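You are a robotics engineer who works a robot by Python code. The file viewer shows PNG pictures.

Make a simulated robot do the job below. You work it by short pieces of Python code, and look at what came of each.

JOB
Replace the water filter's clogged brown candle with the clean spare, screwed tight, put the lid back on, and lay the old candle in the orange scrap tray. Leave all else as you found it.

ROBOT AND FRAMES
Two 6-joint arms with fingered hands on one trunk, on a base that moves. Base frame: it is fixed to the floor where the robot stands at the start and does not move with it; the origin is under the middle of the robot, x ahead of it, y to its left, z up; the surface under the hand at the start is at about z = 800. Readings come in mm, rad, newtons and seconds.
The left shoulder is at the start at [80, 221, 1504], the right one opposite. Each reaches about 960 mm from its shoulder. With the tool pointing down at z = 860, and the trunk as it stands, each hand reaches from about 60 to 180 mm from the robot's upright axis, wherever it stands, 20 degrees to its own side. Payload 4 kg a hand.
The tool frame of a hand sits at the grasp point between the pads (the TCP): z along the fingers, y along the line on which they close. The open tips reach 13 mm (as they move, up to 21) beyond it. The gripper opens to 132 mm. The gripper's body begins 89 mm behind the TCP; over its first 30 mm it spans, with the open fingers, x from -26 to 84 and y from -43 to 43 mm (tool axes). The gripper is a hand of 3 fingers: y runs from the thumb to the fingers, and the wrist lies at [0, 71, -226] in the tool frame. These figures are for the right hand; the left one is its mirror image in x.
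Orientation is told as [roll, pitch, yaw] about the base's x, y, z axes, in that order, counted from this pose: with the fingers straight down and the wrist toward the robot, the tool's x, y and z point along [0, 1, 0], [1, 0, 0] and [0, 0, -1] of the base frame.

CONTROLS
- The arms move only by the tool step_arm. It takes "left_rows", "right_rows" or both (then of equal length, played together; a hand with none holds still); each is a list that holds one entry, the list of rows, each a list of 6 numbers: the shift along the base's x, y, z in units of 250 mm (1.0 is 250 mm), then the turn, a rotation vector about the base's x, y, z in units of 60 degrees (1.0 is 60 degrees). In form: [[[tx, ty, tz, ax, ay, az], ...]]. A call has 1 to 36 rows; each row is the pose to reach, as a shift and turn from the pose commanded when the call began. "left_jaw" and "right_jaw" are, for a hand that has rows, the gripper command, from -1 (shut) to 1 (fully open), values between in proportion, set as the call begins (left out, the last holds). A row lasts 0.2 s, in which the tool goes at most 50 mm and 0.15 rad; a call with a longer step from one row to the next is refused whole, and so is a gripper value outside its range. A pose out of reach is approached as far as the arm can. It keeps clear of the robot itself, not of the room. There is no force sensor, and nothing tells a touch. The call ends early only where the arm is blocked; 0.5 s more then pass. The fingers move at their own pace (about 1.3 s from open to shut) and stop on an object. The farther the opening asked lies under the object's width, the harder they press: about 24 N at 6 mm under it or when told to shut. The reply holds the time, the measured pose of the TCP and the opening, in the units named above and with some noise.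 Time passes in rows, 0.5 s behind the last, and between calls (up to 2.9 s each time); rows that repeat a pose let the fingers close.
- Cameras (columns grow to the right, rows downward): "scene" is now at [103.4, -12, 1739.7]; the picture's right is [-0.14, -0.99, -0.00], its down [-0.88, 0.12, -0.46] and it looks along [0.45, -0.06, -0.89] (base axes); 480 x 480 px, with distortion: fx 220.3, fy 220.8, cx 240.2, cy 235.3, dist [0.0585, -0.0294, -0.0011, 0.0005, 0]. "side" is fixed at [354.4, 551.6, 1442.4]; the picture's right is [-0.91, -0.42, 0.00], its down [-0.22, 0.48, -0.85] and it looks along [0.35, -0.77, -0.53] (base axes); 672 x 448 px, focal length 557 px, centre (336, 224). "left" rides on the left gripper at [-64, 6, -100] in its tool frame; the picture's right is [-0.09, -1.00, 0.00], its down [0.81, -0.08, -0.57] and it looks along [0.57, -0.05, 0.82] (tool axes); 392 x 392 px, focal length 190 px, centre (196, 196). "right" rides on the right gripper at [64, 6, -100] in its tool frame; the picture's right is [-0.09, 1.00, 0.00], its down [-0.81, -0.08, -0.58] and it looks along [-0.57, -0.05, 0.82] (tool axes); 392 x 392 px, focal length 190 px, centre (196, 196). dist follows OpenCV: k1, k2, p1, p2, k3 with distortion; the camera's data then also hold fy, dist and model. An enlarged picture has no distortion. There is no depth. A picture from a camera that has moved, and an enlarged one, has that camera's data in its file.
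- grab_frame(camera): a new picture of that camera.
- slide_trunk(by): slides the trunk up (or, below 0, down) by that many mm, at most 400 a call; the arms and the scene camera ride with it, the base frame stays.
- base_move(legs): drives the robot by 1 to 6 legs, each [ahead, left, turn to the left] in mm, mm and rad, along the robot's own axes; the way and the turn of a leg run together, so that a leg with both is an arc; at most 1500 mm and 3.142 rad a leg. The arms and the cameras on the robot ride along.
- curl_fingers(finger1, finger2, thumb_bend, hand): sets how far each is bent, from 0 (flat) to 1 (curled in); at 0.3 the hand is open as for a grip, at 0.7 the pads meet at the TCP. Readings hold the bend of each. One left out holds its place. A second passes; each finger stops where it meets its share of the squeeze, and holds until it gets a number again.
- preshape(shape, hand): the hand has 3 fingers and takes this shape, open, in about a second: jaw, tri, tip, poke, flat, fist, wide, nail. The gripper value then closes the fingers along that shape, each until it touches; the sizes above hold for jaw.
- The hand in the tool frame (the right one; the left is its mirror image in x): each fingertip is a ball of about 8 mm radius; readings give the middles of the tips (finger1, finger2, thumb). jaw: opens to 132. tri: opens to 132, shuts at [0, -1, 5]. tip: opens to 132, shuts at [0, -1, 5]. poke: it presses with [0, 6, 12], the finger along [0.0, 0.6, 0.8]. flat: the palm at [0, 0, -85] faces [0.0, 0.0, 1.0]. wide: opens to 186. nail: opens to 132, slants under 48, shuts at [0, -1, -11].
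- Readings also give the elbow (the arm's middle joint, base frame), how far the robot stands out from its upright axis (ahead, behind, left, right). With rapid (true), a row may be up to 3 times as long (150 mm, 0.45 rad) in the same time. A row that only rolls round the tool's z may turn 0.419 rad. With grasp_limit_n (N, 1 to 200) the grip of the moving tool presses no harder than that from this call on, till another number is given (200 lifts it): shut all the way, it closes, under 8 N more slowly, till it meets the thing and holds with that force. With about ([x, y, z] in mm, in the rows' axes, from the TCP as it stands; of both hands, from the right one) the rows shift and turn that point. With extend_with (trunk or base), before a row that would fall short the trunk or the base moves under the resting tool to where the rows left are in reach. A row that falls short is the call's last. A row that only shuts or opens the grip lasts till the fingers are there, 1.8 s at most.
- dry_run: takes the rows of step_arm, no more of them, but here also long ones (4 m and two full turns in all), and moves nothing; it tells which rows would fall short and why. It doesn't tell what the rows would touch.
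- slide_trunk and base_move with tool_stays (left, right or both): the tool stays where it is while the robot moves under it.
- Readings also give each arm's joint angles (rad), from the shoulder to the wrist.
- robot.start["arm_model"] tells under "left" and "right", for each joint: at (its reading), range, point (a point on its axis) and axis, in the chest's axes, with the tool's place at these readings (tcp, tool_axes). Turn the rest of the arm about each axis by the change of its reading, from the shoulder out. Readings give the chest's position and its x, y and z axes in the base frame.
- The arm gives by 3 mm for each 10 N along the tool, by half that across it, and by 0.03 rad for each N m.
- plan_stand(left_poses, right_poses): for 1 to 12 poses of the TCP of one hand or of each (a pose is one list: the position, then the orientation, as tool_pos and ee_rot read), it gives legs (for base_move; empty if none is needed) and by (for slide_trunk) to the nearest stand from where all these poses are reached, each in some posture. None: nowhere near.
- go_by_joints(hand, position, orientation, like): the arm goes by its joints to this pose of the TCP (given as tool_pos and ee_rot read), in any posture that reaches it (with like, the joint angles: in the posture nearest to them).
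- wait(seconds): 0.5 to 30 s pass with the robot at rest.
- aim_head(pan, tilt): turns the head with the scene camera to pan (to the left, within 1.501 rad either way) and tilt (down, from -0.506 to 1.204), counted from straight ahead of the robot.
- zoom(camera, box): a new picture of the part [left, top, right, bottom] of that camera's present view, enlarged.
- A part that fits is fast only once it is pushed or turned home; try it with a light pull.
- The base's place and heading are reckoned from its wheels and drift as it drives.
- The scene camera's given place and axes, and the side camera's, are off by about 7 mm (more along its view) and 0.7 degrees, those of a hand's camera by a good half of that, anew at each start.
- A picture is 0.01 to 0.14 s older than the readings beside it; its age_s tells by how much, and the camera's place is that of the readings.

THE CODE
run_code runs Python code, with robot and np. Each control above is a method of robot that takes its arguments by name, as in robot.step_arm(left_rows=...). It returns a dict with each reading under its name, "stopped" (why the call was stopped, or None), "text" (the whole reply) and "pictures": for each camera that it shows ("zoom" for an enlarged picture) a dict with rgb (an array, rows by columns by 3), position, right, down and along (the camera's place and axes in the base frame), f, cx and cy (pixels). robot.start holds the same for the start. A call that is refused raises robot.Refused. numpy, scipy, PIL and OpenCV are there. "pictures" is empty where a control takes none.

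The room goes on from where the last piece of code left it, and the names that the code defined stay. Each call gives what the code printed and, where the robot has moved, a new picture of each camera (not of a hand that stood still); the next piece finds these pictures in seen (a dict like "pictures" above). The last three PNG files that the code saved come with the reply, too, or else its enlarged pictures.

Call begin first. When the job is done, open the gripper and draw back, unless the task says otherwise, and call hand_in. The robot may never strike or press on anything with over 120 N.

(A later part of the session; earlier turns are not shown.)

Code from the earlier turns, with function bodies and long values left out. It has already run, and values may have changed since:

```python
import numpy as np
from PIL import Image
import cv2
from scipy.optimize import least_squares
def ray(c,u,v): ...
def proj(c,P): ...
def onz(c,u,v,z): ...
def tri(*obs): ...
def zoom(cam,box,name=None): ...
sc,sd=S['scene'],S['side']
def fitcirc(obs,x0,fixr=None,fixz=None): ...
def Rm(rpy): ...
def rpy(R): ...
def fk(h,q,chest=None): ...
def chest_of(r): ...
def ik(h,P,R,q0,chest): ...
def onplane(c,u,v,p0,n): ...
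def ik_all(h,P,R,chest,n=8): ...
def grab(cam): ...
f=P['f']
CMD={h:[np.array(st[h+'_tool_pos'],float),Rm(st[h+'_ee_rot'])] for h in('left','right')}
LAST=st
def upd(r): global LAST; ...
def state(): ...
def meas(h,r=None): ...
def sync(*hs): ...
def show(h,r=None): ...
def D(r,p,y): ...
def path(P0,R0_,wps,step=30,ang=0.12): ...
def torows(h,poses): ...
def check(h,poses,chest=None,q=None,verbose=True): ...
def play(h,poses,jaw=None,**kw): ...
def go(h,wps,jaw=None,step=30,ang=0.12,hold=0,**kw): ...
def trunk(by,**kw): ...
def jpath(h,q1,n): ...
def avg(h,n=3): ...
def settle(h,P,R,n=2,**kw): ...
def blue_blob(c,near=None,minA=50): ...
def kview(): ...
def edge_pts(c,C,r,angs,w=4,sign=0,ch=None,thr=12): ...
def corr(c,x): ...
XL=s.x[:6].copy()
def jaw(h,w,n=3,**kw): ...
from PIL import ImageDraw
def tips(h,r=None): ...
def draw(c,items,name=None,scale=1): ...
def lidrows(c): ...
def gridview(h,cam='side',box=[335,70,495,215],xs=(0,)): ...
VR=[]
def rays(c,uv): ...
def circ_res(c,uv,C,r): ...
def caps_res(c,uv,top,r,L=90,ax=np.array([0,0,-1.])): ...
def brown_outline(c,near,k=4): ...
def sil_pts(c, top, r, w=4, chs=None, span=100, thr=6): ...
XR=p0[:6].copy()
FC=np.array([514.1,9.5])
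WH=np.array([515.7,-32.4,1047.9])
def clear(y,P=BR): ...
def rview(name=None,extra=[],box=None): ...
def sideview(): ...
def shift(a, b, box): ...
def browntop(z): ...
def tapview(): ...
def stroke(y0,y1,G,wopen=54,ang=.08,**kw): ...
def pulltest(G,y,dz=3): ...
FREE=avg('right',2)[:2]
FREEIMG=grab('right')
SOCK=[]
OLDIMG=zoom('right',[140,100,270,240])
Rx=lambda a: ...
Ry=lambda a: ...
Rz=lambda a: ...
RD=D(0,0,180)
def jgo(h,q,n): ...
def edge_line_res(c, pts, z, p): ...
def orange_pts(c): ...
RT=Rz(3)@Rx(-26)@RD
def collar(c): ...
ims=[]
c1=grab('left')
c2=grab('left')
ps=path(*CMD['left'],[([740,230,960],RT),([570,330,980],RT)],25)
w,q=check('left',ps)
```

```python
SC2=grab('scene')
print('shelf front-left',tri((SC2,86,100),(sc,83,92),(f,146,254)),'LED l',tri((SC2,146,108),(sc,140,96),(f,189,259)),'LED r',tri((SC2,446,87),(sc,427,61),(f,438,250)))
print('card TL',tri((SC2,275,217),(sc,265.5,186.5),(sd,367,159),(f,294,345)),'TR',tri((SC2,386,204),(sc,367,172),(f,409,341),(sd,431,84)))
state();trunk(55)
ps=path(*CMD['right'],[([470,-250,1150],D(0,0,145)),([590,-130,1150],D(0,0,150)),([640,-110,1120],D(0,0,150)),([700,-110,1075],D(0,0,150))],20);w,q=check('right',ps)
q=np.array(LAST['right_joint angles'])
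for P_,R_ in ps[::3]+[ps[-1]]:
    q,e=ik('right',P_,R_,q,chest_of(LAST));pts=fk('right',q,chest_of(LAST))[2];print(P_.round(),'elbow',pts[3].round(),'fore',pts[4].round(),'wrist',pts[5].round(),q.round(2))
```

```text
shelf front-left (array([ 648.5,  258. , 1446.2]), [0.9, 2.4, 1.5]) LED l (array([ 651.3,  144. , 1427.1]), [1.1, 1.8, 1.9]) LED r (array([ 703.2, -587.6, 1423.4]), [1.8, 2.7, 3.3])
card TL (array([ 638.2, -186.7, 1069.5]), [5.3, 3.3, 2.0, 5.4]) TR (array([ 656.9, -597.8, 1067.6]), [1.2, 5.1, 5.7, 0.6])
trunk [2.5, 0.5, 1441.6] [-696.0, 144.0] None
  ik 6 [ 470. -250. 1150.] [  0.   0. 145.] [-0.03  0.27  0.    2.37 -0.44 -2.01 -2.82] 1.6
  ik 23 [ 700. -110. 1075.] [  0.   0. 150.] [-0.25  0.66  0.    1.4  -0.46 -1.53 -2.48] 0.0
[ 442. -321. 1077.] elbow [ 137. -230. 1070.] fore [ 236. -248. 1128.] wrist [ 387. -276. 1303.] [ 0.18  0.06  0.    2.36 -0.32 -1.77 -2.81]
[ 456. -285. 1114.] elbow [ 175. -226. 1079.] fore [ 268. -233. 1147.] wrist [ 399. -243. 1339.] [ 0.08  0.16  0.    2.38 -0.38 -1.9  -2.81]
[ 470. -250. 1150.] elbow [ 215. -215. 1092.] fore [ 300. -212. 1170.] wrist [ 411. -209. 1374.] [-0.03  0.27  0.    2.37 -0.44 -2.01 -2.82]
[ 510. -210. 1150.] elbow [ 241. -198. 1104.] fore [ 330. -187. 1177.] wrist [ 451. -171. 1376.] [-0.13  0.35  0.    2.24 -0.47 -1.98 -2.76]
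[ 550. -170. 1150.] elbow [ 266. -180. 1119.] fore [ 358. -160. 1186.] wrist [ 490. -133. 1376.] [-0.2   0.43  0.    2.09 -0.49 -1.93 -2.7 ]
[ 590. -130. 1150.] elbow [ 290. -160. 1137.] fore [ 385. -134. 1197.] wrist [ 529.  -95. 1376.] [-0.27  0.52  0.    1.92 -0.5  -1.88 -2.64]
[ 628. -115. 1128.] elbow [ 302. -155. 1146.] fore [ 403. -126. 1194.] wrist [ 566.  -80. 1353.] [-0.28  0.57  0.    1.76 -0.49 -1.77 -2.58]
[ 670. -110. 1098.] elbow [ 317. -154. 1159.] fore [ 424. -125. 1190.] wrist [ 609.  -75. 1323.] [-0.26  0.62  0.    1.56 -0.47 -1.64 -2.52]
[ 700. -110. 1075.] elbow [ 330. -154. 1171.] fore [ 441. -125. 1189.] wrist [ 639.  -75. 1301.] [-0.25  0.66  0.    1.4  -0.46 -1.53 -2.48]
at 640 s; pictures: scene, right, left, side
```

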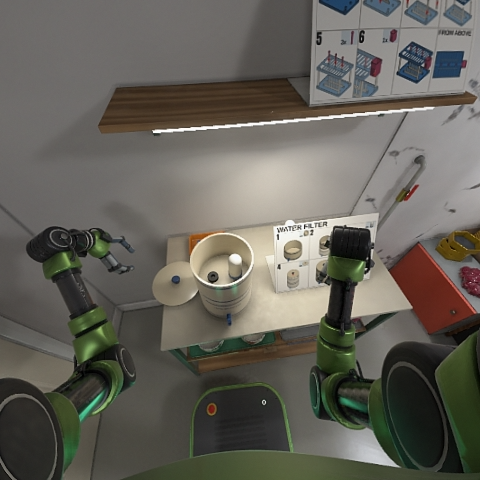

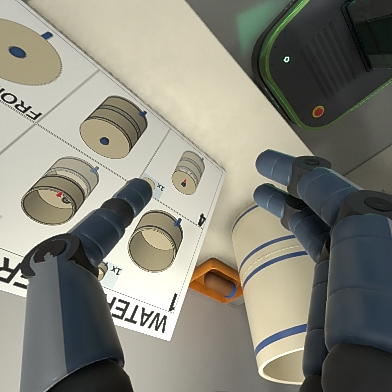

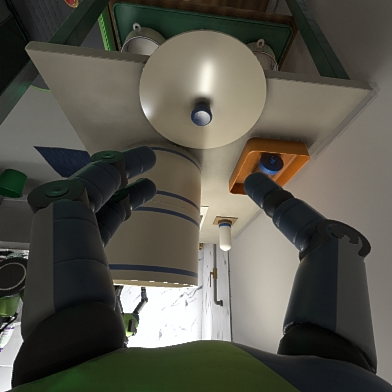

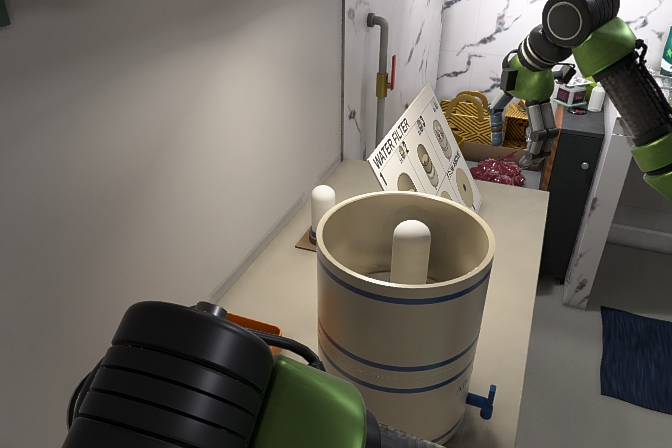

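```python
sync()
ps=path(*CMD['right'],[([480,-260,1115],D(0,0,145)),([600,-160,1120],D(0,0,150)),([700,-150,1095],D(0,0,145)),([765,-200,1070],D(0,0,140)),([772,-300,1040],D(0,0,135))],20)
w,q=check('right',ps);print(w,fk('right',q,chest_of(LAST))[2].round())
if w<1:
    play('right',ps);state();state();show('right')
    SP=[grab('right')];Image.fromarray(SP[0]['rgb']).resize((784,784),Image.LANCZOS).save('a.png')
```

```text
ik 29 [ 772. -300. 1040.] [  0.   0. 135.] [ 0.05  0.84  0.    0.97 -0.46 -1.29 -2.39] 0.0
8.09084193858039e-07 [[  77. -218. 1546.]
 [  77. -218. 1442.]
 [ 161. -222. 1367.]
 [ 381. -233. 1221.]
 [ 496. -239. 1210.]
 [ 722. -250. 1266.]
 [ 754. -282. 1212.]]
right pos [ 772.2 -300.1 1037.2] rpy° [ 2.000e-01 -1.000e-01  1.348e+02] w 63.8 q [ 0.04  0.82  0.    1.01 -0.47 -1.31 -2.4 ] bend [0.51, 0.51, 0.5] stopped None
at 647 s; pictures: scene, right, side, a.png
```

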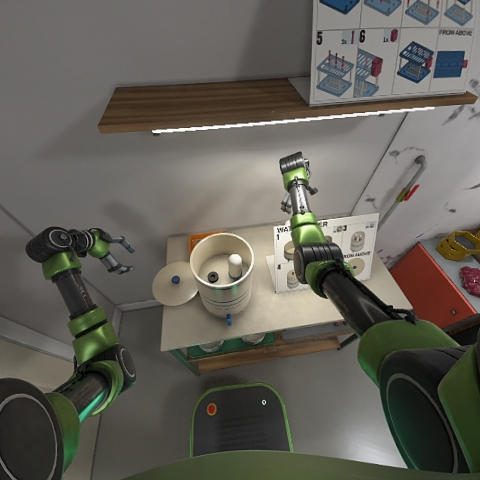

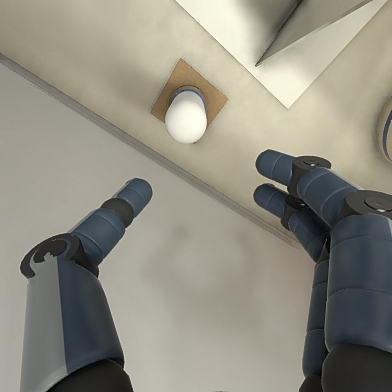

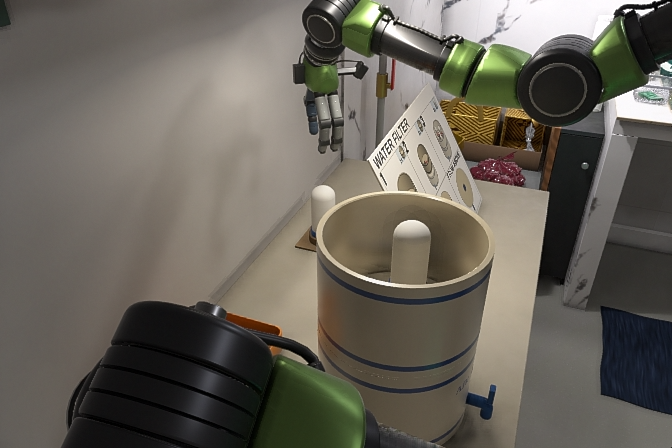

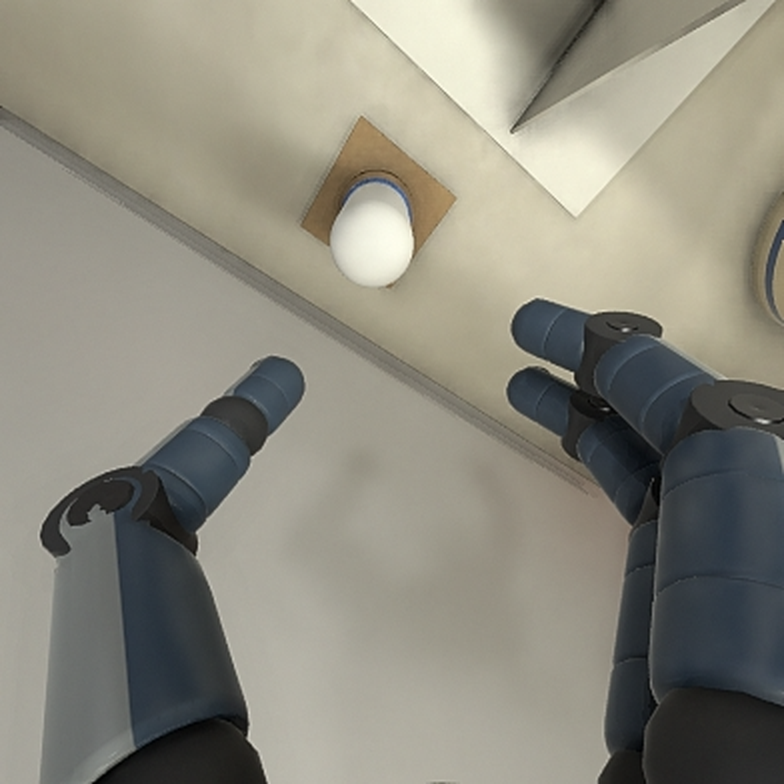

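```python
trunk(-25)
go('right',[([772,-340,1000],D(0,0,120))],step=15);state();state();SP.append(grab('right'))
go('right',[([779,-312,975],D(0,0,148))],step=15);state();state();SP.append(grab('right'))
CS=[corr(c,XR) for c in SP]
g=onz(CS[0],186,121,908);print(g)
pS=np.r_[g,24]
for w in (6,3,2):
    ob=[sil_pts(c,pS[:3],24,w=w,span=88,thr=4) for c in CS]
    s=least_squares(lambda p:np.concatenate([caps_res(c,o,p[:3],24,L=30) for c,o in zip(CS,ob)]),pS[:3],loss='soft_l1',f_scale=.3);pS[:3]=s.x;print(s.x.round(1),[len(o) for o in ob],np.median(np.abs(s.fun)).round(2))
SPD=pS[:3].copy()
Image.fromarray(np.hstack([draw(c,[('circ',SPD,24,'red'),('circ',SPD-[0,0,72],26,'lime')],scale=2) for c in CS[1:]])).save('a.png')
```

```text
trunk [5.7, 1.1, 1418.3] [-671.0, 169.0] None
right pos [ 772.4 -339.   999.5] rpy° [1.000e-01 2.000e-01 1.204e+02] w 63.8 q [ 0.09  0.87  0.    0.87 -0.57 -1.33 -2.17] bend [0.51, 0.51, 0.5] stopped None
right pos [ 778.8 -311.6  973. ] rpy° [2.000e-01 1.000e-01 1.482e+02] w 63.8 q [ 0.08  0.79  0.    0.94 -0.34 -1.12 -2.62] bend [0.51, 0.51, 0.5] stopped None
[ 775.76438059 -316.95311621  908.        ]
[ 777.1 -315.2  903.2] [23, 23, 23] 0.23
[ 777.1 -315.2  903.3] [23, 23, 23] 0.19
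[ 777.1 -315.2  903.2] [23, 23, 23] 0.21
at 654 s; pictures: scene, right, left, side, a.png
```

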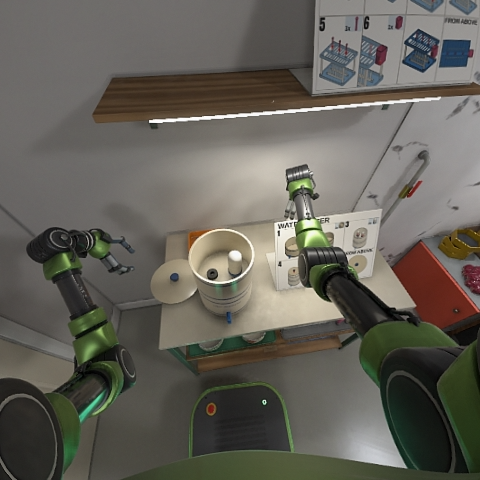

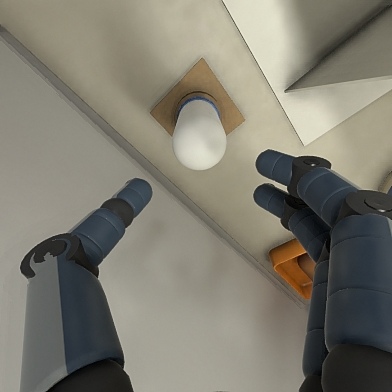

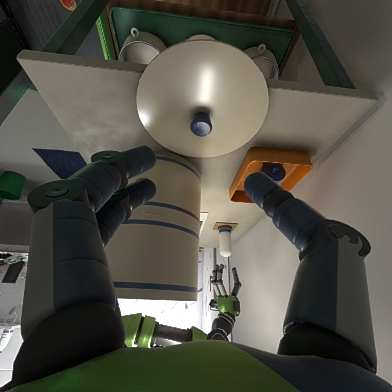

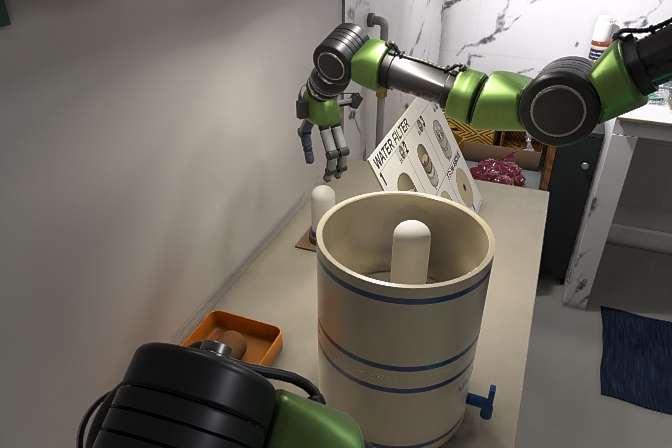

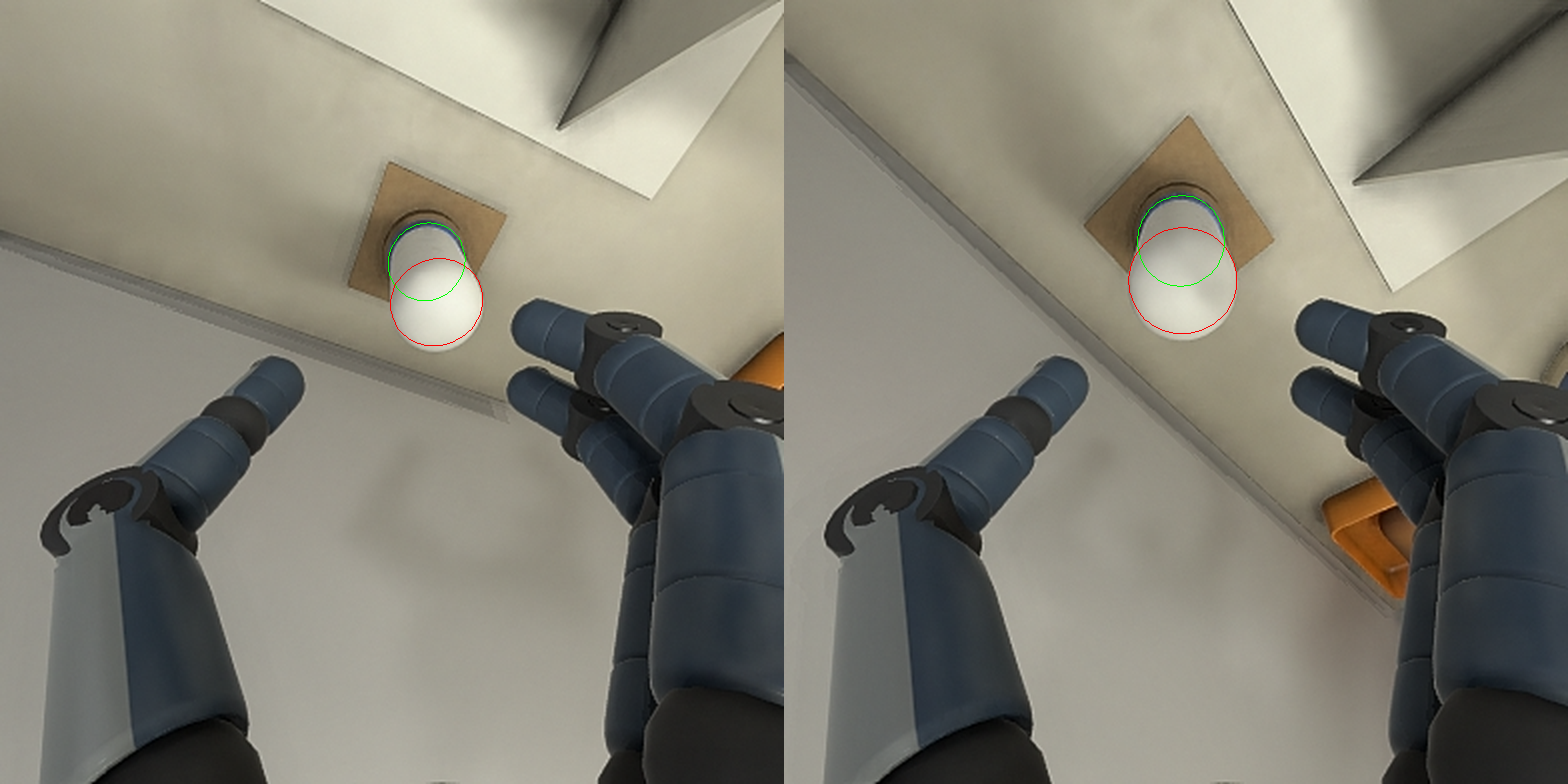

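```python
GS=np.array([777.1,-315.2,901.5]);RS=D(0,0,148);sync('right')
w,q=check('right',path(*CMD['right'],[(GS,RS)]));pts=fk('right',q,chest_of(LAST))[2];print(pts.round())
t=(645-pts[4][0])/(pts[5][0]-pts[4][0]);print('forearm over card top',(pts[4]+t*(pts[5]-pts[4])).round())
CARD0=zoom('scene',[265,200,390,300])
go('right',[(GS+[0,0,30],RS)],step=10);settle('right',GS+[0,0,25],RS)
zoom('side',[280,40,500,260],'a.png')
```

```text
ik 2 [ 777. -315.  902.] [  0.   0. 148.] [ 0.09  0.83  0.    0.65 -0.38 -0.88 -2.52] 0.0
[[  80. -217. 1523.]
 [  80. -217. 1419.]
 [ 163. -225. 1343.]
 [ 381. -246. 1194.]
 [ 486. -256. 1147.]
 [ 717. -278. 1127.]
 [ 755. -301. 1073.]]
forearm over card top [ 645. -271. 1133.]
right pos [ 776.6 -315.6  931.1] rpy° [-2.00e-01  1.00e-01  1.48e+02] w 63.8 q [ 0.09  0.78  0.    0.84 -0.35 -1.   -2.58] bend [0.51, 0.51, 0.5] stopped None
right pos [ 777.8 -313.9  927.9] rpy° [3.00e-01 1.00e-01 1.48e+02] w 63.8 q [ 0.09  0.79  0.    0.81 -0.36 -0.99 -2.57] bend [0.51, 0.51, 0.5] stopped None
at 659 s; pictures: scene, right, side, a.png
```

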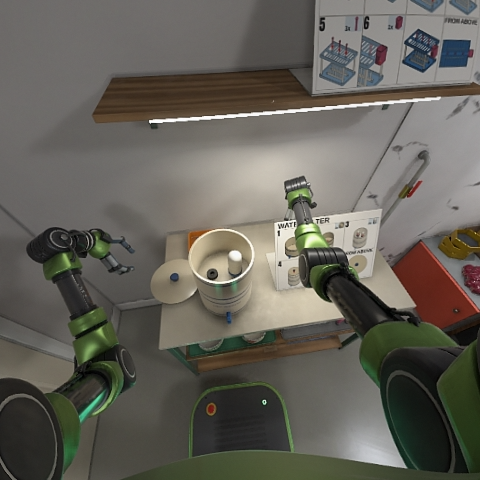

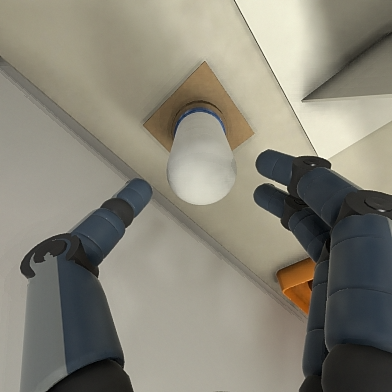

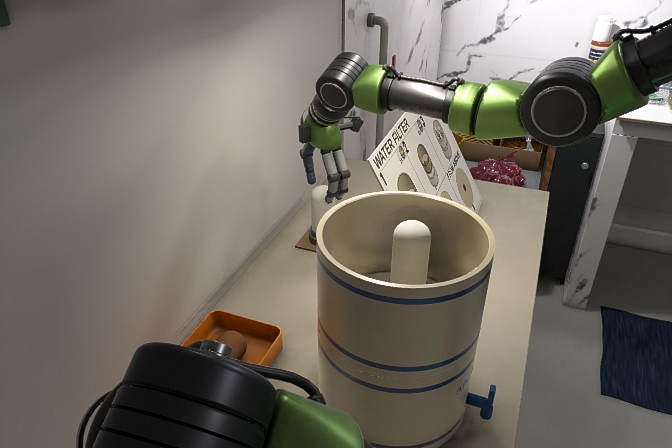

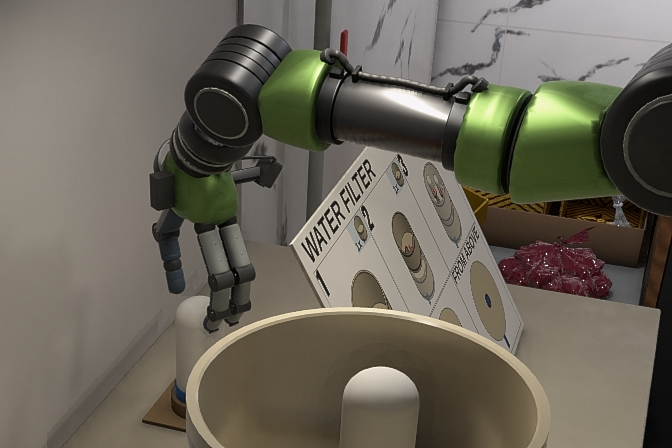

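```python
go('right',[(GS,RS)],step=6);settle('right',GS,RS,n=3)
c0=grab('right')
jaw('right',52,3);r=jaw('right',0,5);show('right');print(r['right_fingertips']);c1=grab('right')
go('right',[(CMD['right'][0]+[0,0,30],None)],step=3);c2=grab('right')
Image.fromarray(np.hstack([c0['rgb'],c1['rgb'],c2['rgb']])).save('a.png')
zoom('side',[270,150,370,260],'b.png')
```

```text
right pos [ 778.6 -314.4  902.8] rpy° [3.000e-01 1.000e-01 1.481e+02] w 63.8 q [ 0.09  0.81  0.    0.7  -0.39 -0.9  -2.53] bend [0.51, 0.51, 0.5] stopped None
right pos [ 777.3 -314.6  901.5] rpy° [-2.00e-01 -1.00e-01  1.48e+02] w 63.8 q [ 0.09  0.81  0.    0.71 -0.38 -0.91 -2.53] bend [0.51, 0.51, 0.5] stopped None
right pos [ 777.  -314.7  901.4] rpy° [ -0.2  -0.2 148. ] w 40.6 q [ 0.09  0.81  0.    0.71 -0.37 -0.91 -2.53] bend [0.59, 0.6, 0.56] stopped None
[[11.7, 27.2, 5.5], [-11.9, 24.7, 5.2], [-0.1, -29.9, 3.4]]
right pos [ 776.8 -315.   932.1] rpy° [-2.00e-01 -1.00e-01  1.48e+02] w 40.6 q [ 0.09  0.79  0.    0.84 -0.35 -1.   -2.58] bend [0.59, 0.6, 0.56] stopped None
at 669 s; pictures: scene, right, side, a.png, b.png
```

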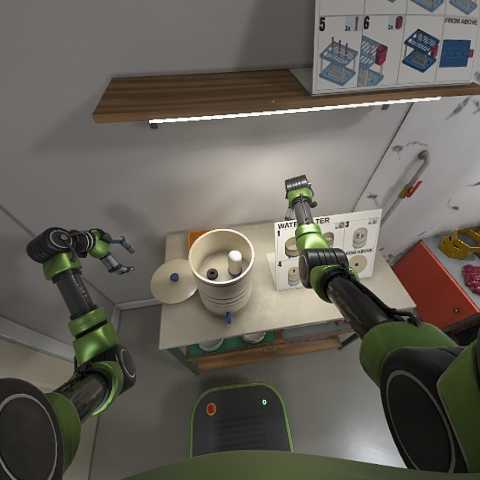

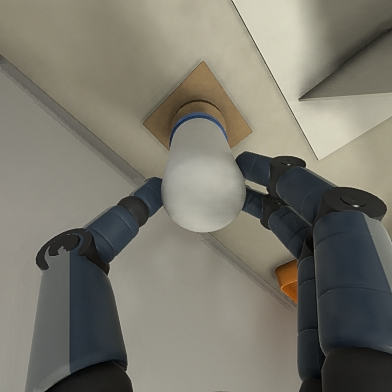

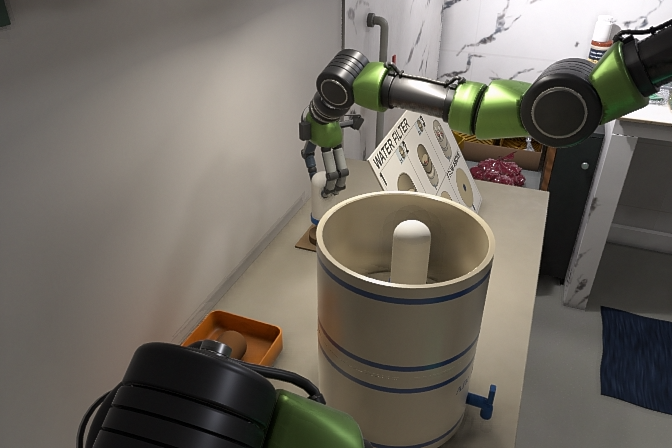

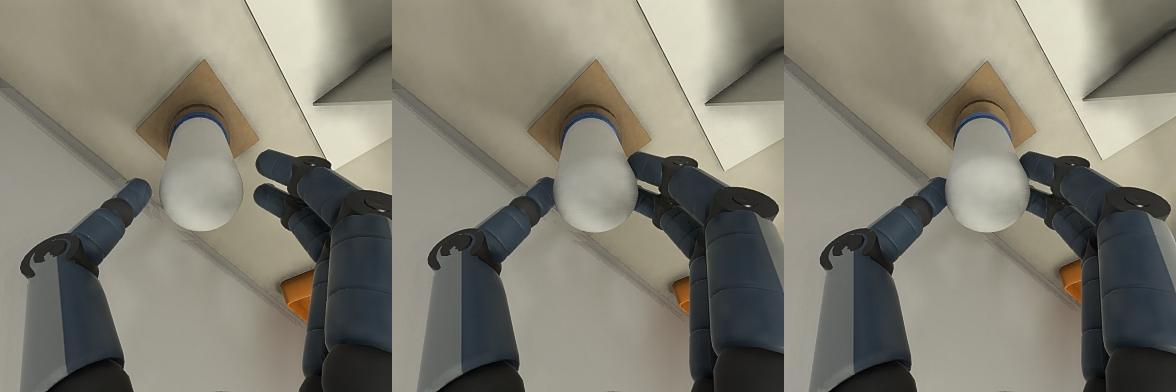

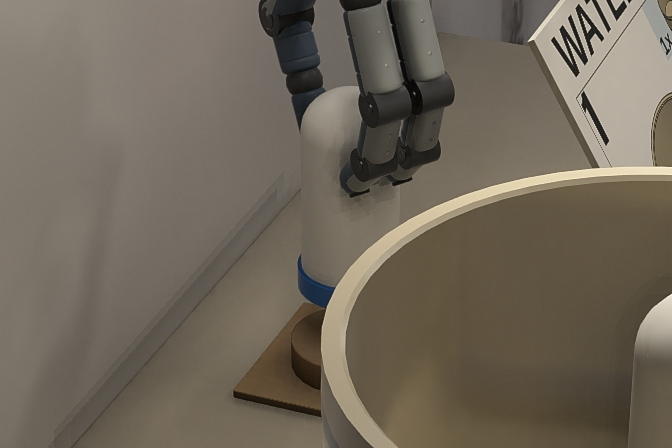

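```python
state();sync('right')
ps=path(*CMD['right'],[([777,-315,1030],RS),([765,-120,1050],D(0,0,160)),([655,-90,1095],D(0,0,180))],15,.07)
ps2=path(*ps[-1],[([645,-88,1130],D(0,0,182)),([636,-82,1195],D(0,0,184)),([560,0,1215],D(0,0,186))],12)
w,q=check('right',ps+ps2);print(w)
if w<1:
    play('right',ps);state();show('right')
    zoom('scene',[180,90,330,300],'a.png')
```

```text
ik 36 [ 640.  -85. 1162.] [   0.    0. -177.] [-0.26  0.66  0.    1.79 -0.13 -1.77 -3.  ] 1.4
  ik 37 [ 639.  -84. 1173.] [   0.    0. -177.] [-0.26  0.68  0.    1.8  -0.13 -1.79 -3.  ] 2.7
  ik 38 [ 638.  -83. 1184.] [   0.    0. -176.] [-0.26  0.7   0.    1.81 -0.13 -1.82 -3.  ] 3.9
  ik 39 [ 636.  -82. 1195.] [   0.    0. -176.] [-0.26  0.72  0.    1.81 -0.13 -1.84 -3.  ] 5.1
  ik 40 [ 628.  -74. 1197.] [   0.    0. -176.] [-0.28  0.71  0.    1.83 -0.14 -1.86 -3.  ] 3.6
  ik 41 [ 621.  -66. 1199.] [   0.    0. -176.] [-0.3   0.71  0.    1.85 -0.15 -1.87 -3.  ] 2.0
  ik 49 [ 560.    0. 1215.] [   0.    0. -174.] [-0.47  0.69  0.    1.97 -0.26 -1.99 -2.96] 0.0
5.128729491229582
at 669 s; pictures: scene, side
```

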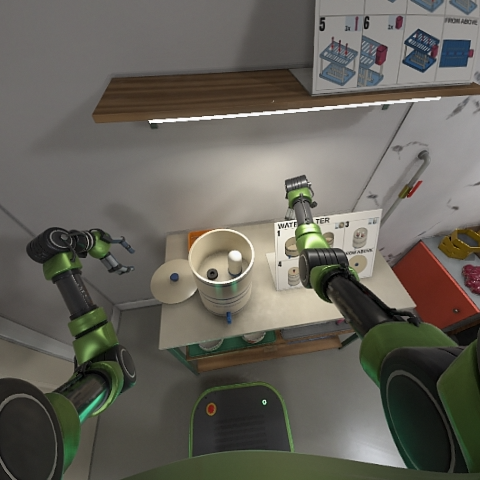

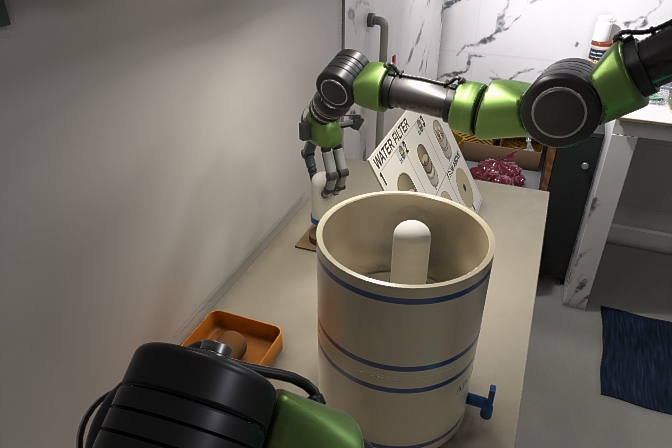

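```python
ps=path(*CMD['right'],[([777,-315,1030],RS),([765,-120,1075],D(0,0,158)),([700,-100,1108],D(0,0,168)),([645,-92,1108],D(0,0,172))],15,.07)
w,q=check('right',ps);print(w,fk('right',q,chest_of(LAST))[2][5].round())
if w<1:
    play('right',ps);state();show('right')
    zoom('side',[290,0,510,260],'a.png')
```

```text
ik 30 [ 645.  -92. 1108.] [  0.   0. 172.] [-0.27  0.58  0.    1.74 -0.26 -1.67 -2.85] 0.0
6.728186110883575e-07 [ 575.  -82. 1334.]
right pos [ 644.9  -89.4 1108.6] rpy° [  0.2   0.2 171.9] w 40.6 q [-0.28  0.58  0.    1.76 -0.27 -1.67 -2.84] bend [0.59, 0.6, 0.56] stopped None
at 676 s; pictures: scene, right, side, a.png
```

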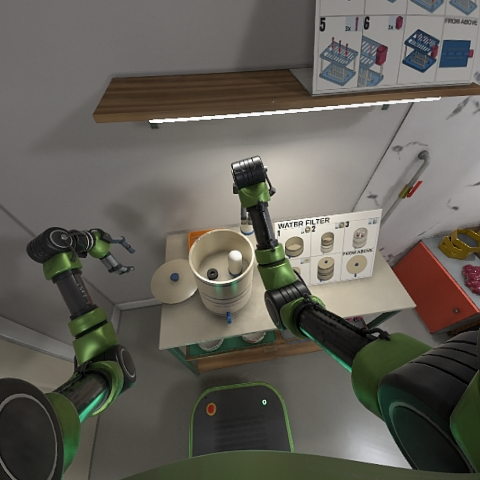

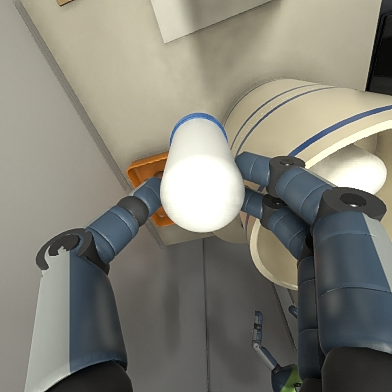

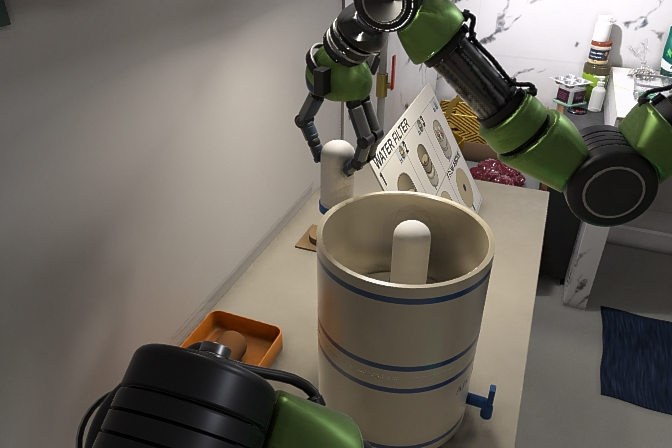

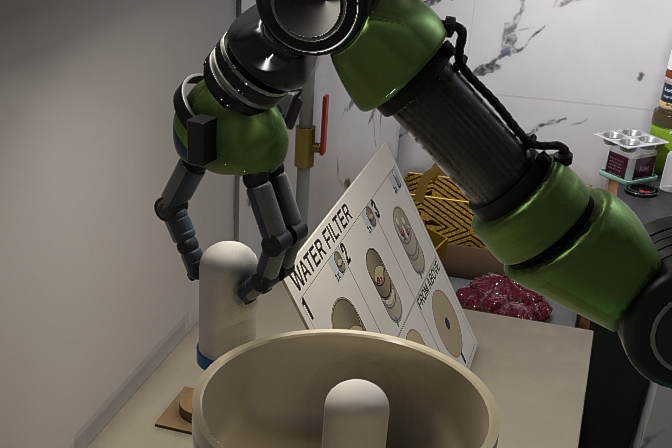

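```python
trunk(95)
ps=path(*CMD['right'],[([560,0,1205],D(0,0,180))],12);w,q=check('right',ps)
if w<1:
    play('right',ps);state();trunk(62)
    VS=[]
    for P_,y in [([545,40,1215],180),([480,40,1215],185),([512,10,1215],180),([512,25,1200],195),([512,40,1215],150)]:
        ps=path(*CMD['right'],[(P_,D(0,0,y))],15,.08);w,_=check('right',ps,verbose=False)
        if w>1: print('skip',P_);continue
        play('right',ps);state();state();c=grab('right');uv=proj(corr(c,XR),[511,52,964])[0]
        VS.append((c,zoom('right',[uv[0]-33,uv[1]-33,uv[0]+33,uv[1]+33])))
    Image.fromarray(np.vstack([np.hstack([v[0]['rgb'] for v in VS[:4]]),np.hstack([v[1]['rgb'] for v in VS[:4]])])).save('a.png')
```

```text
trunk [4.9, 2.0, 1513.2] [-766.0, 74.0] None
  ik 10 [ 560.    0. 1205.] [  0.   0. 180.] [-0.49  0.49  0.    1.93 -0.31 -1.77 -2.82] 0.0
trunk [4.7, 1.8, 1575.3] [-828.0, 12.0] None
at 698 s; pictures: scene, right, left, side, a.png
```

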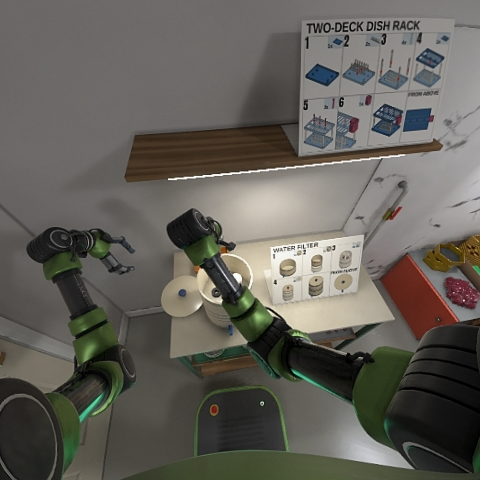

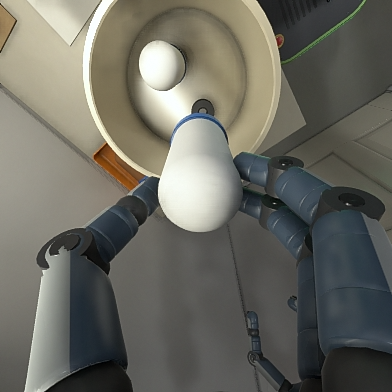

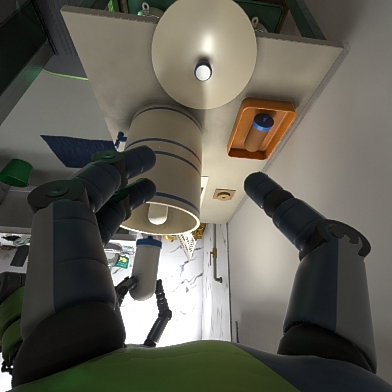

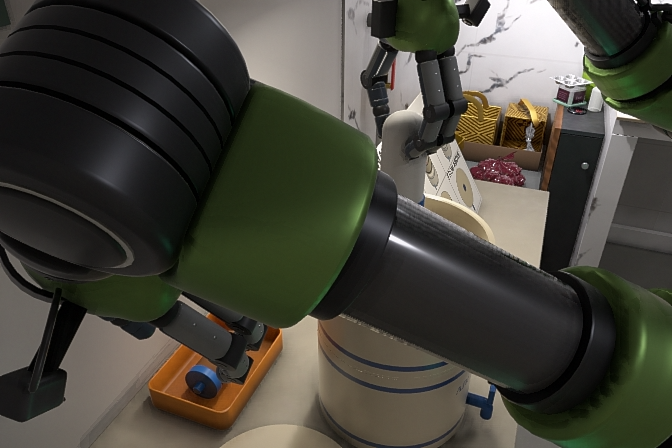

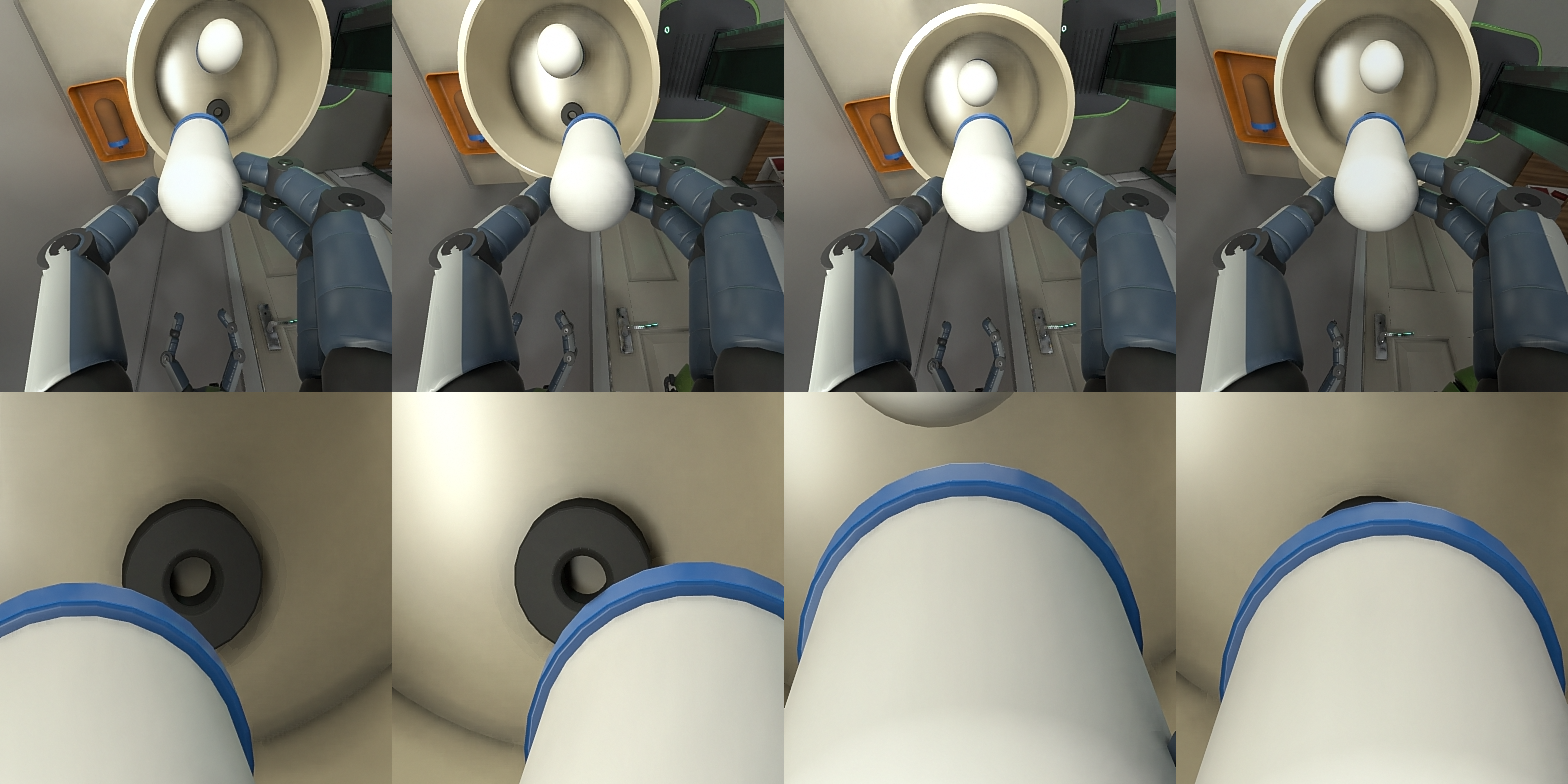

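```python
for c,u,v in [(VS[0][1],193,191),(VS[1][1],190,189),(SOCK[0],198,196)]: print('socket',onz(corr(c,XR),u,v,964).round(1))
def tool_cam(c,pose):
    p,R=pose;cc=corr(c,XR);d=dict(cc);F=np.diag([1,-1,-1.])@R.T   # frame: tool x, -tool y, up
    d['position']=F@(cc['position']-p)
    for k in('right','down','along'): d[k]=F@cc[k]
    return d
NOM=None
def nomcam(c):
    # camera of a right-hand picture in the tool frame (x, -y, -z), free of pose noise
    d=dict(NOMC);d.update({k:c[k] for k in('rgb','f','cx','cy')});return d
cs=[tool_cam(v[0],v[1]) for v in VR];NOMC=dict(position=np.mean([c['position'] for c in cs],0),**{k:np.mean([c[k] for c in cs],0) for k in('right','down','along')})
print(np.std([c['position'] for c in cs],0))
def inhand(c,name=None):
    c=nomcam(c);d=np.array([0,1.,1]);b=np.array([0,0.,-83])
    for w in (4,2.5):
        sc_=c['f']/190
        dp=sil_pts(c,d,24,w=w*sc_,span=64,thr=3/sc_)
        # lower outer edge of the collar on the camera's side
        bl=cv2.GaussianBlur(c['rgb'].astype(float),(0,0),.5*sc_);cc=dict(c);cc['rgb']=np.dstack([bl[...,2]-bl[...,0]]*3)
        cp=edge_pts(cc,b,26.2,range(-56,57,7),w=w*sc_*.8,sign=-1,thr=3/sc_)
        def res(p):
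            dd=p[:3];ax=np.array([p[3],p[4],-1]);ax/=np.linalg.norm(ax)
            return np.r_[caps_res(c,dp,dd,24,L=5,ax=ax),circ_res(c,cp,dd+ax*84,26.2),(p[2]-1)*.05,(p[0])*.1]
        s=least_squares(res,np.r_[d,0,0],loss='soft_l1',f_scale=.2);d=s.x[:3];ax=np.array([s.x[3],s.x[4],-1]);ax/=np.linalg.norm(ax);b=d+ax*84
    if name:
        im=Image.fromarray(draw(c,[('circ',b,26.2,'lime'),('circ',d,24,'red')],scale=2));dr=ImageDraw.Draw(im)
        for u,v in np.r_[dp,cp]*2: dr.ellipse([u-1,v-1,u+1,v+1],fill='yellow')
        im.save(name)
    F=np.array([1,-1,-1.]);return d*F,b*F,(d+ax*96)*F
print('old',np.round(inhand(OLDIMG,'a.png'),1));print('old free',np.round(inhand(FREEIMG),1))
NEW=inhand(zoom('right',[140,100,270,240]),'b.png');print('new',np.round(NEW,1))
o=inhand(FREEIMG);print('socket by old candle',(FREE[0]+FREE[1]@o[1]).round(1),(FREE[0]+FREE[1]@o[2]).round(1),'dome',(FREE[0]+FREE[1]@o[0]).round(1))
```

```text
socket [511.8  50.6 964. ]
socket [512.7  50.1 964. ]
socket [510.4  47.6 964. ]
[0.77230355 0.82591863 0.73976882]
old [[ 3.1 -0.5 -0.8]
 [ 0.7  0.7 83.1]
 [ 0.4  0.9 95.1]]
old free [[ 3.2  0.5 -0.9]
 [ 0.5 -0.  83.1]
 [ 0.1 -0.1 95.1]]
new [[ 3.1 -1.8 -3.4]
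 [ 0.7 -1.  80.5]
 [ 0.3 -0.9 92.5]]
socket by old candle [511.1  52.1 970.1] [511.   52.5 958.2] dome [ 511.7   49.1 1054.1]
at 698 s; pictures: a.png, b.png
```

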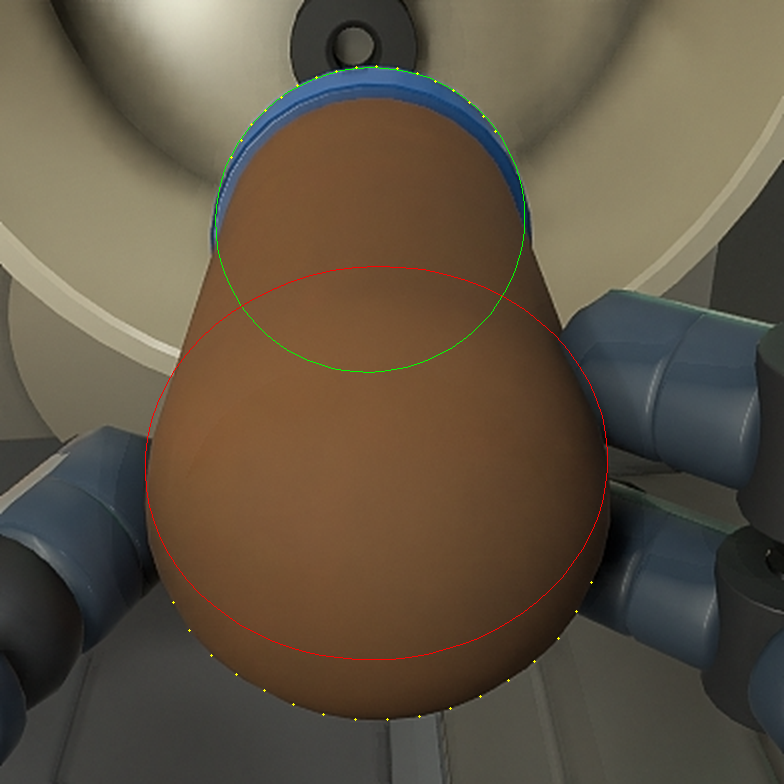

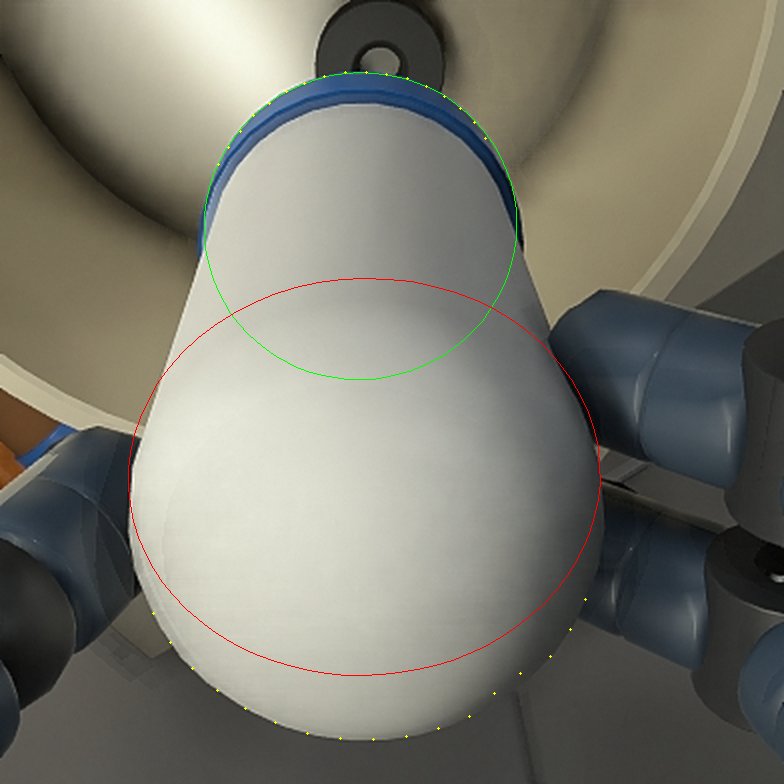

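```python
state();sync()
ps=path(*CMD['left'],[([500,450,1080],Rz(5)@Rx(-26)@RD),([450,470,900],Rz(10)@Rx(-26)@RD)]);w,q=check('left',ps)
if w<1: play('left',ps);show('left')
def locate(c):
    cc=corr(c,XR);t=np.array([-1.,0,0])
    for w in (5,2.5):
        a=edge_pts(cc,np.r_[FC,1080.3]+t,104.5,range(0,360,3),w=w,sign=-1);b=sil_pts(cc,WH+t,24,w=w,span=88)
        s=least_squares(lambda p:np.r_[circ_res(cc,a,np.r_[FC,1080.3]+p,104.5),caps_res(cc,b,WH+p,24,L=30) if len(b) else [],p[2]*.5],t,loss='cauchy',f_scale=.3);t=s.x
    return t
print('filter shift, old free',locate(FREEIMG).round(1),'VS',[locate(v[0]).round(1).tolist() for v in VS])
SOCKREL=FREE[0]+FREE[1]@o[2]-locate(FREEIMG);print('stem rel. filter at FREE',SOCKREL.round(1))
R203=D(0,0,202)
go('right',[([511.3,51.5,1205],D(0,0,192))],step=12,ang=.08)
go('right',[([511.3,51.5,1120],D(0,0,197)),([511,51.7,1066],R203)],step=10)
def stemcheck():
    state();state();c=grab('right');p,R=meas('right');n=inhand(zoom('right',[140,100,270,240]));t=locate(c)
    e=p+R@n[2]-t-SOCKREL;print('pos',p,'inhand',np.round(n[0],1),np.round(n[2],1),'filter',t.round(1),'stem error',e.round(1));return e,c
e,c=stemcheck()
Image.fromarray(np.hstack([FREEIMG['rgb'],c['rgb']])).resize((1568,784),Image.LANCZOS).save('a.png')
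```

```text
ik 12 [450. 470. 900.] [  26.    0. -170.] [ 0.86  0.2   0.    1.16 -2.32  1.13 -0.8 ] 0.0
left pos [450.9 469.9 898.7] rpy° [  26.     0.2 -170.5] w 58.1 q [ 0.87  0.2   0.    1.15 -2.31  1.13 -0.82] bend [0.53, 0.52, 0.52] stopped None
filter shift, old free [-0.9 -0.6  0.8] VS [[-0.4, -0.4, 0.1], [0.2, -0.7, 0.3], [-0.5, -0.7, 0.3], [-0.5, -1.2, 0.3], [-0.1, -0.7, 0.2]]
stem rel. filter at FREE [511.9  53.1 957.4]
right pos [ 510.3   52.1 1205.2] rpy° [ 1.000e-01 -2.000e-01 -1.682e+02] w 39.9 q [-0.62  0.34  0.    1.96 -0.26 -1.64 -2.84] bend [0.6, 0.6, 0.56] stopped None
right pos [ 510.1   52.  1064.3] rpy° [   0.2   -0.3 -157.9] w 39.9 q [-0.59  0.18  0.    1.74 -0.14 -1.24 -2.94] bend [0.6, 0.6, 0.56] stopped None
pos [ 510.3   52.2 1064.6] inhand [ 3.1 -1.4 -3.5] [ 0.5 -1.2 92.4] filter [-1.2 -0.5 -0.8] stem error [ 0.5 -1.  15.6]
at 709 s; pictures: scene, right, left, side, a.png
```

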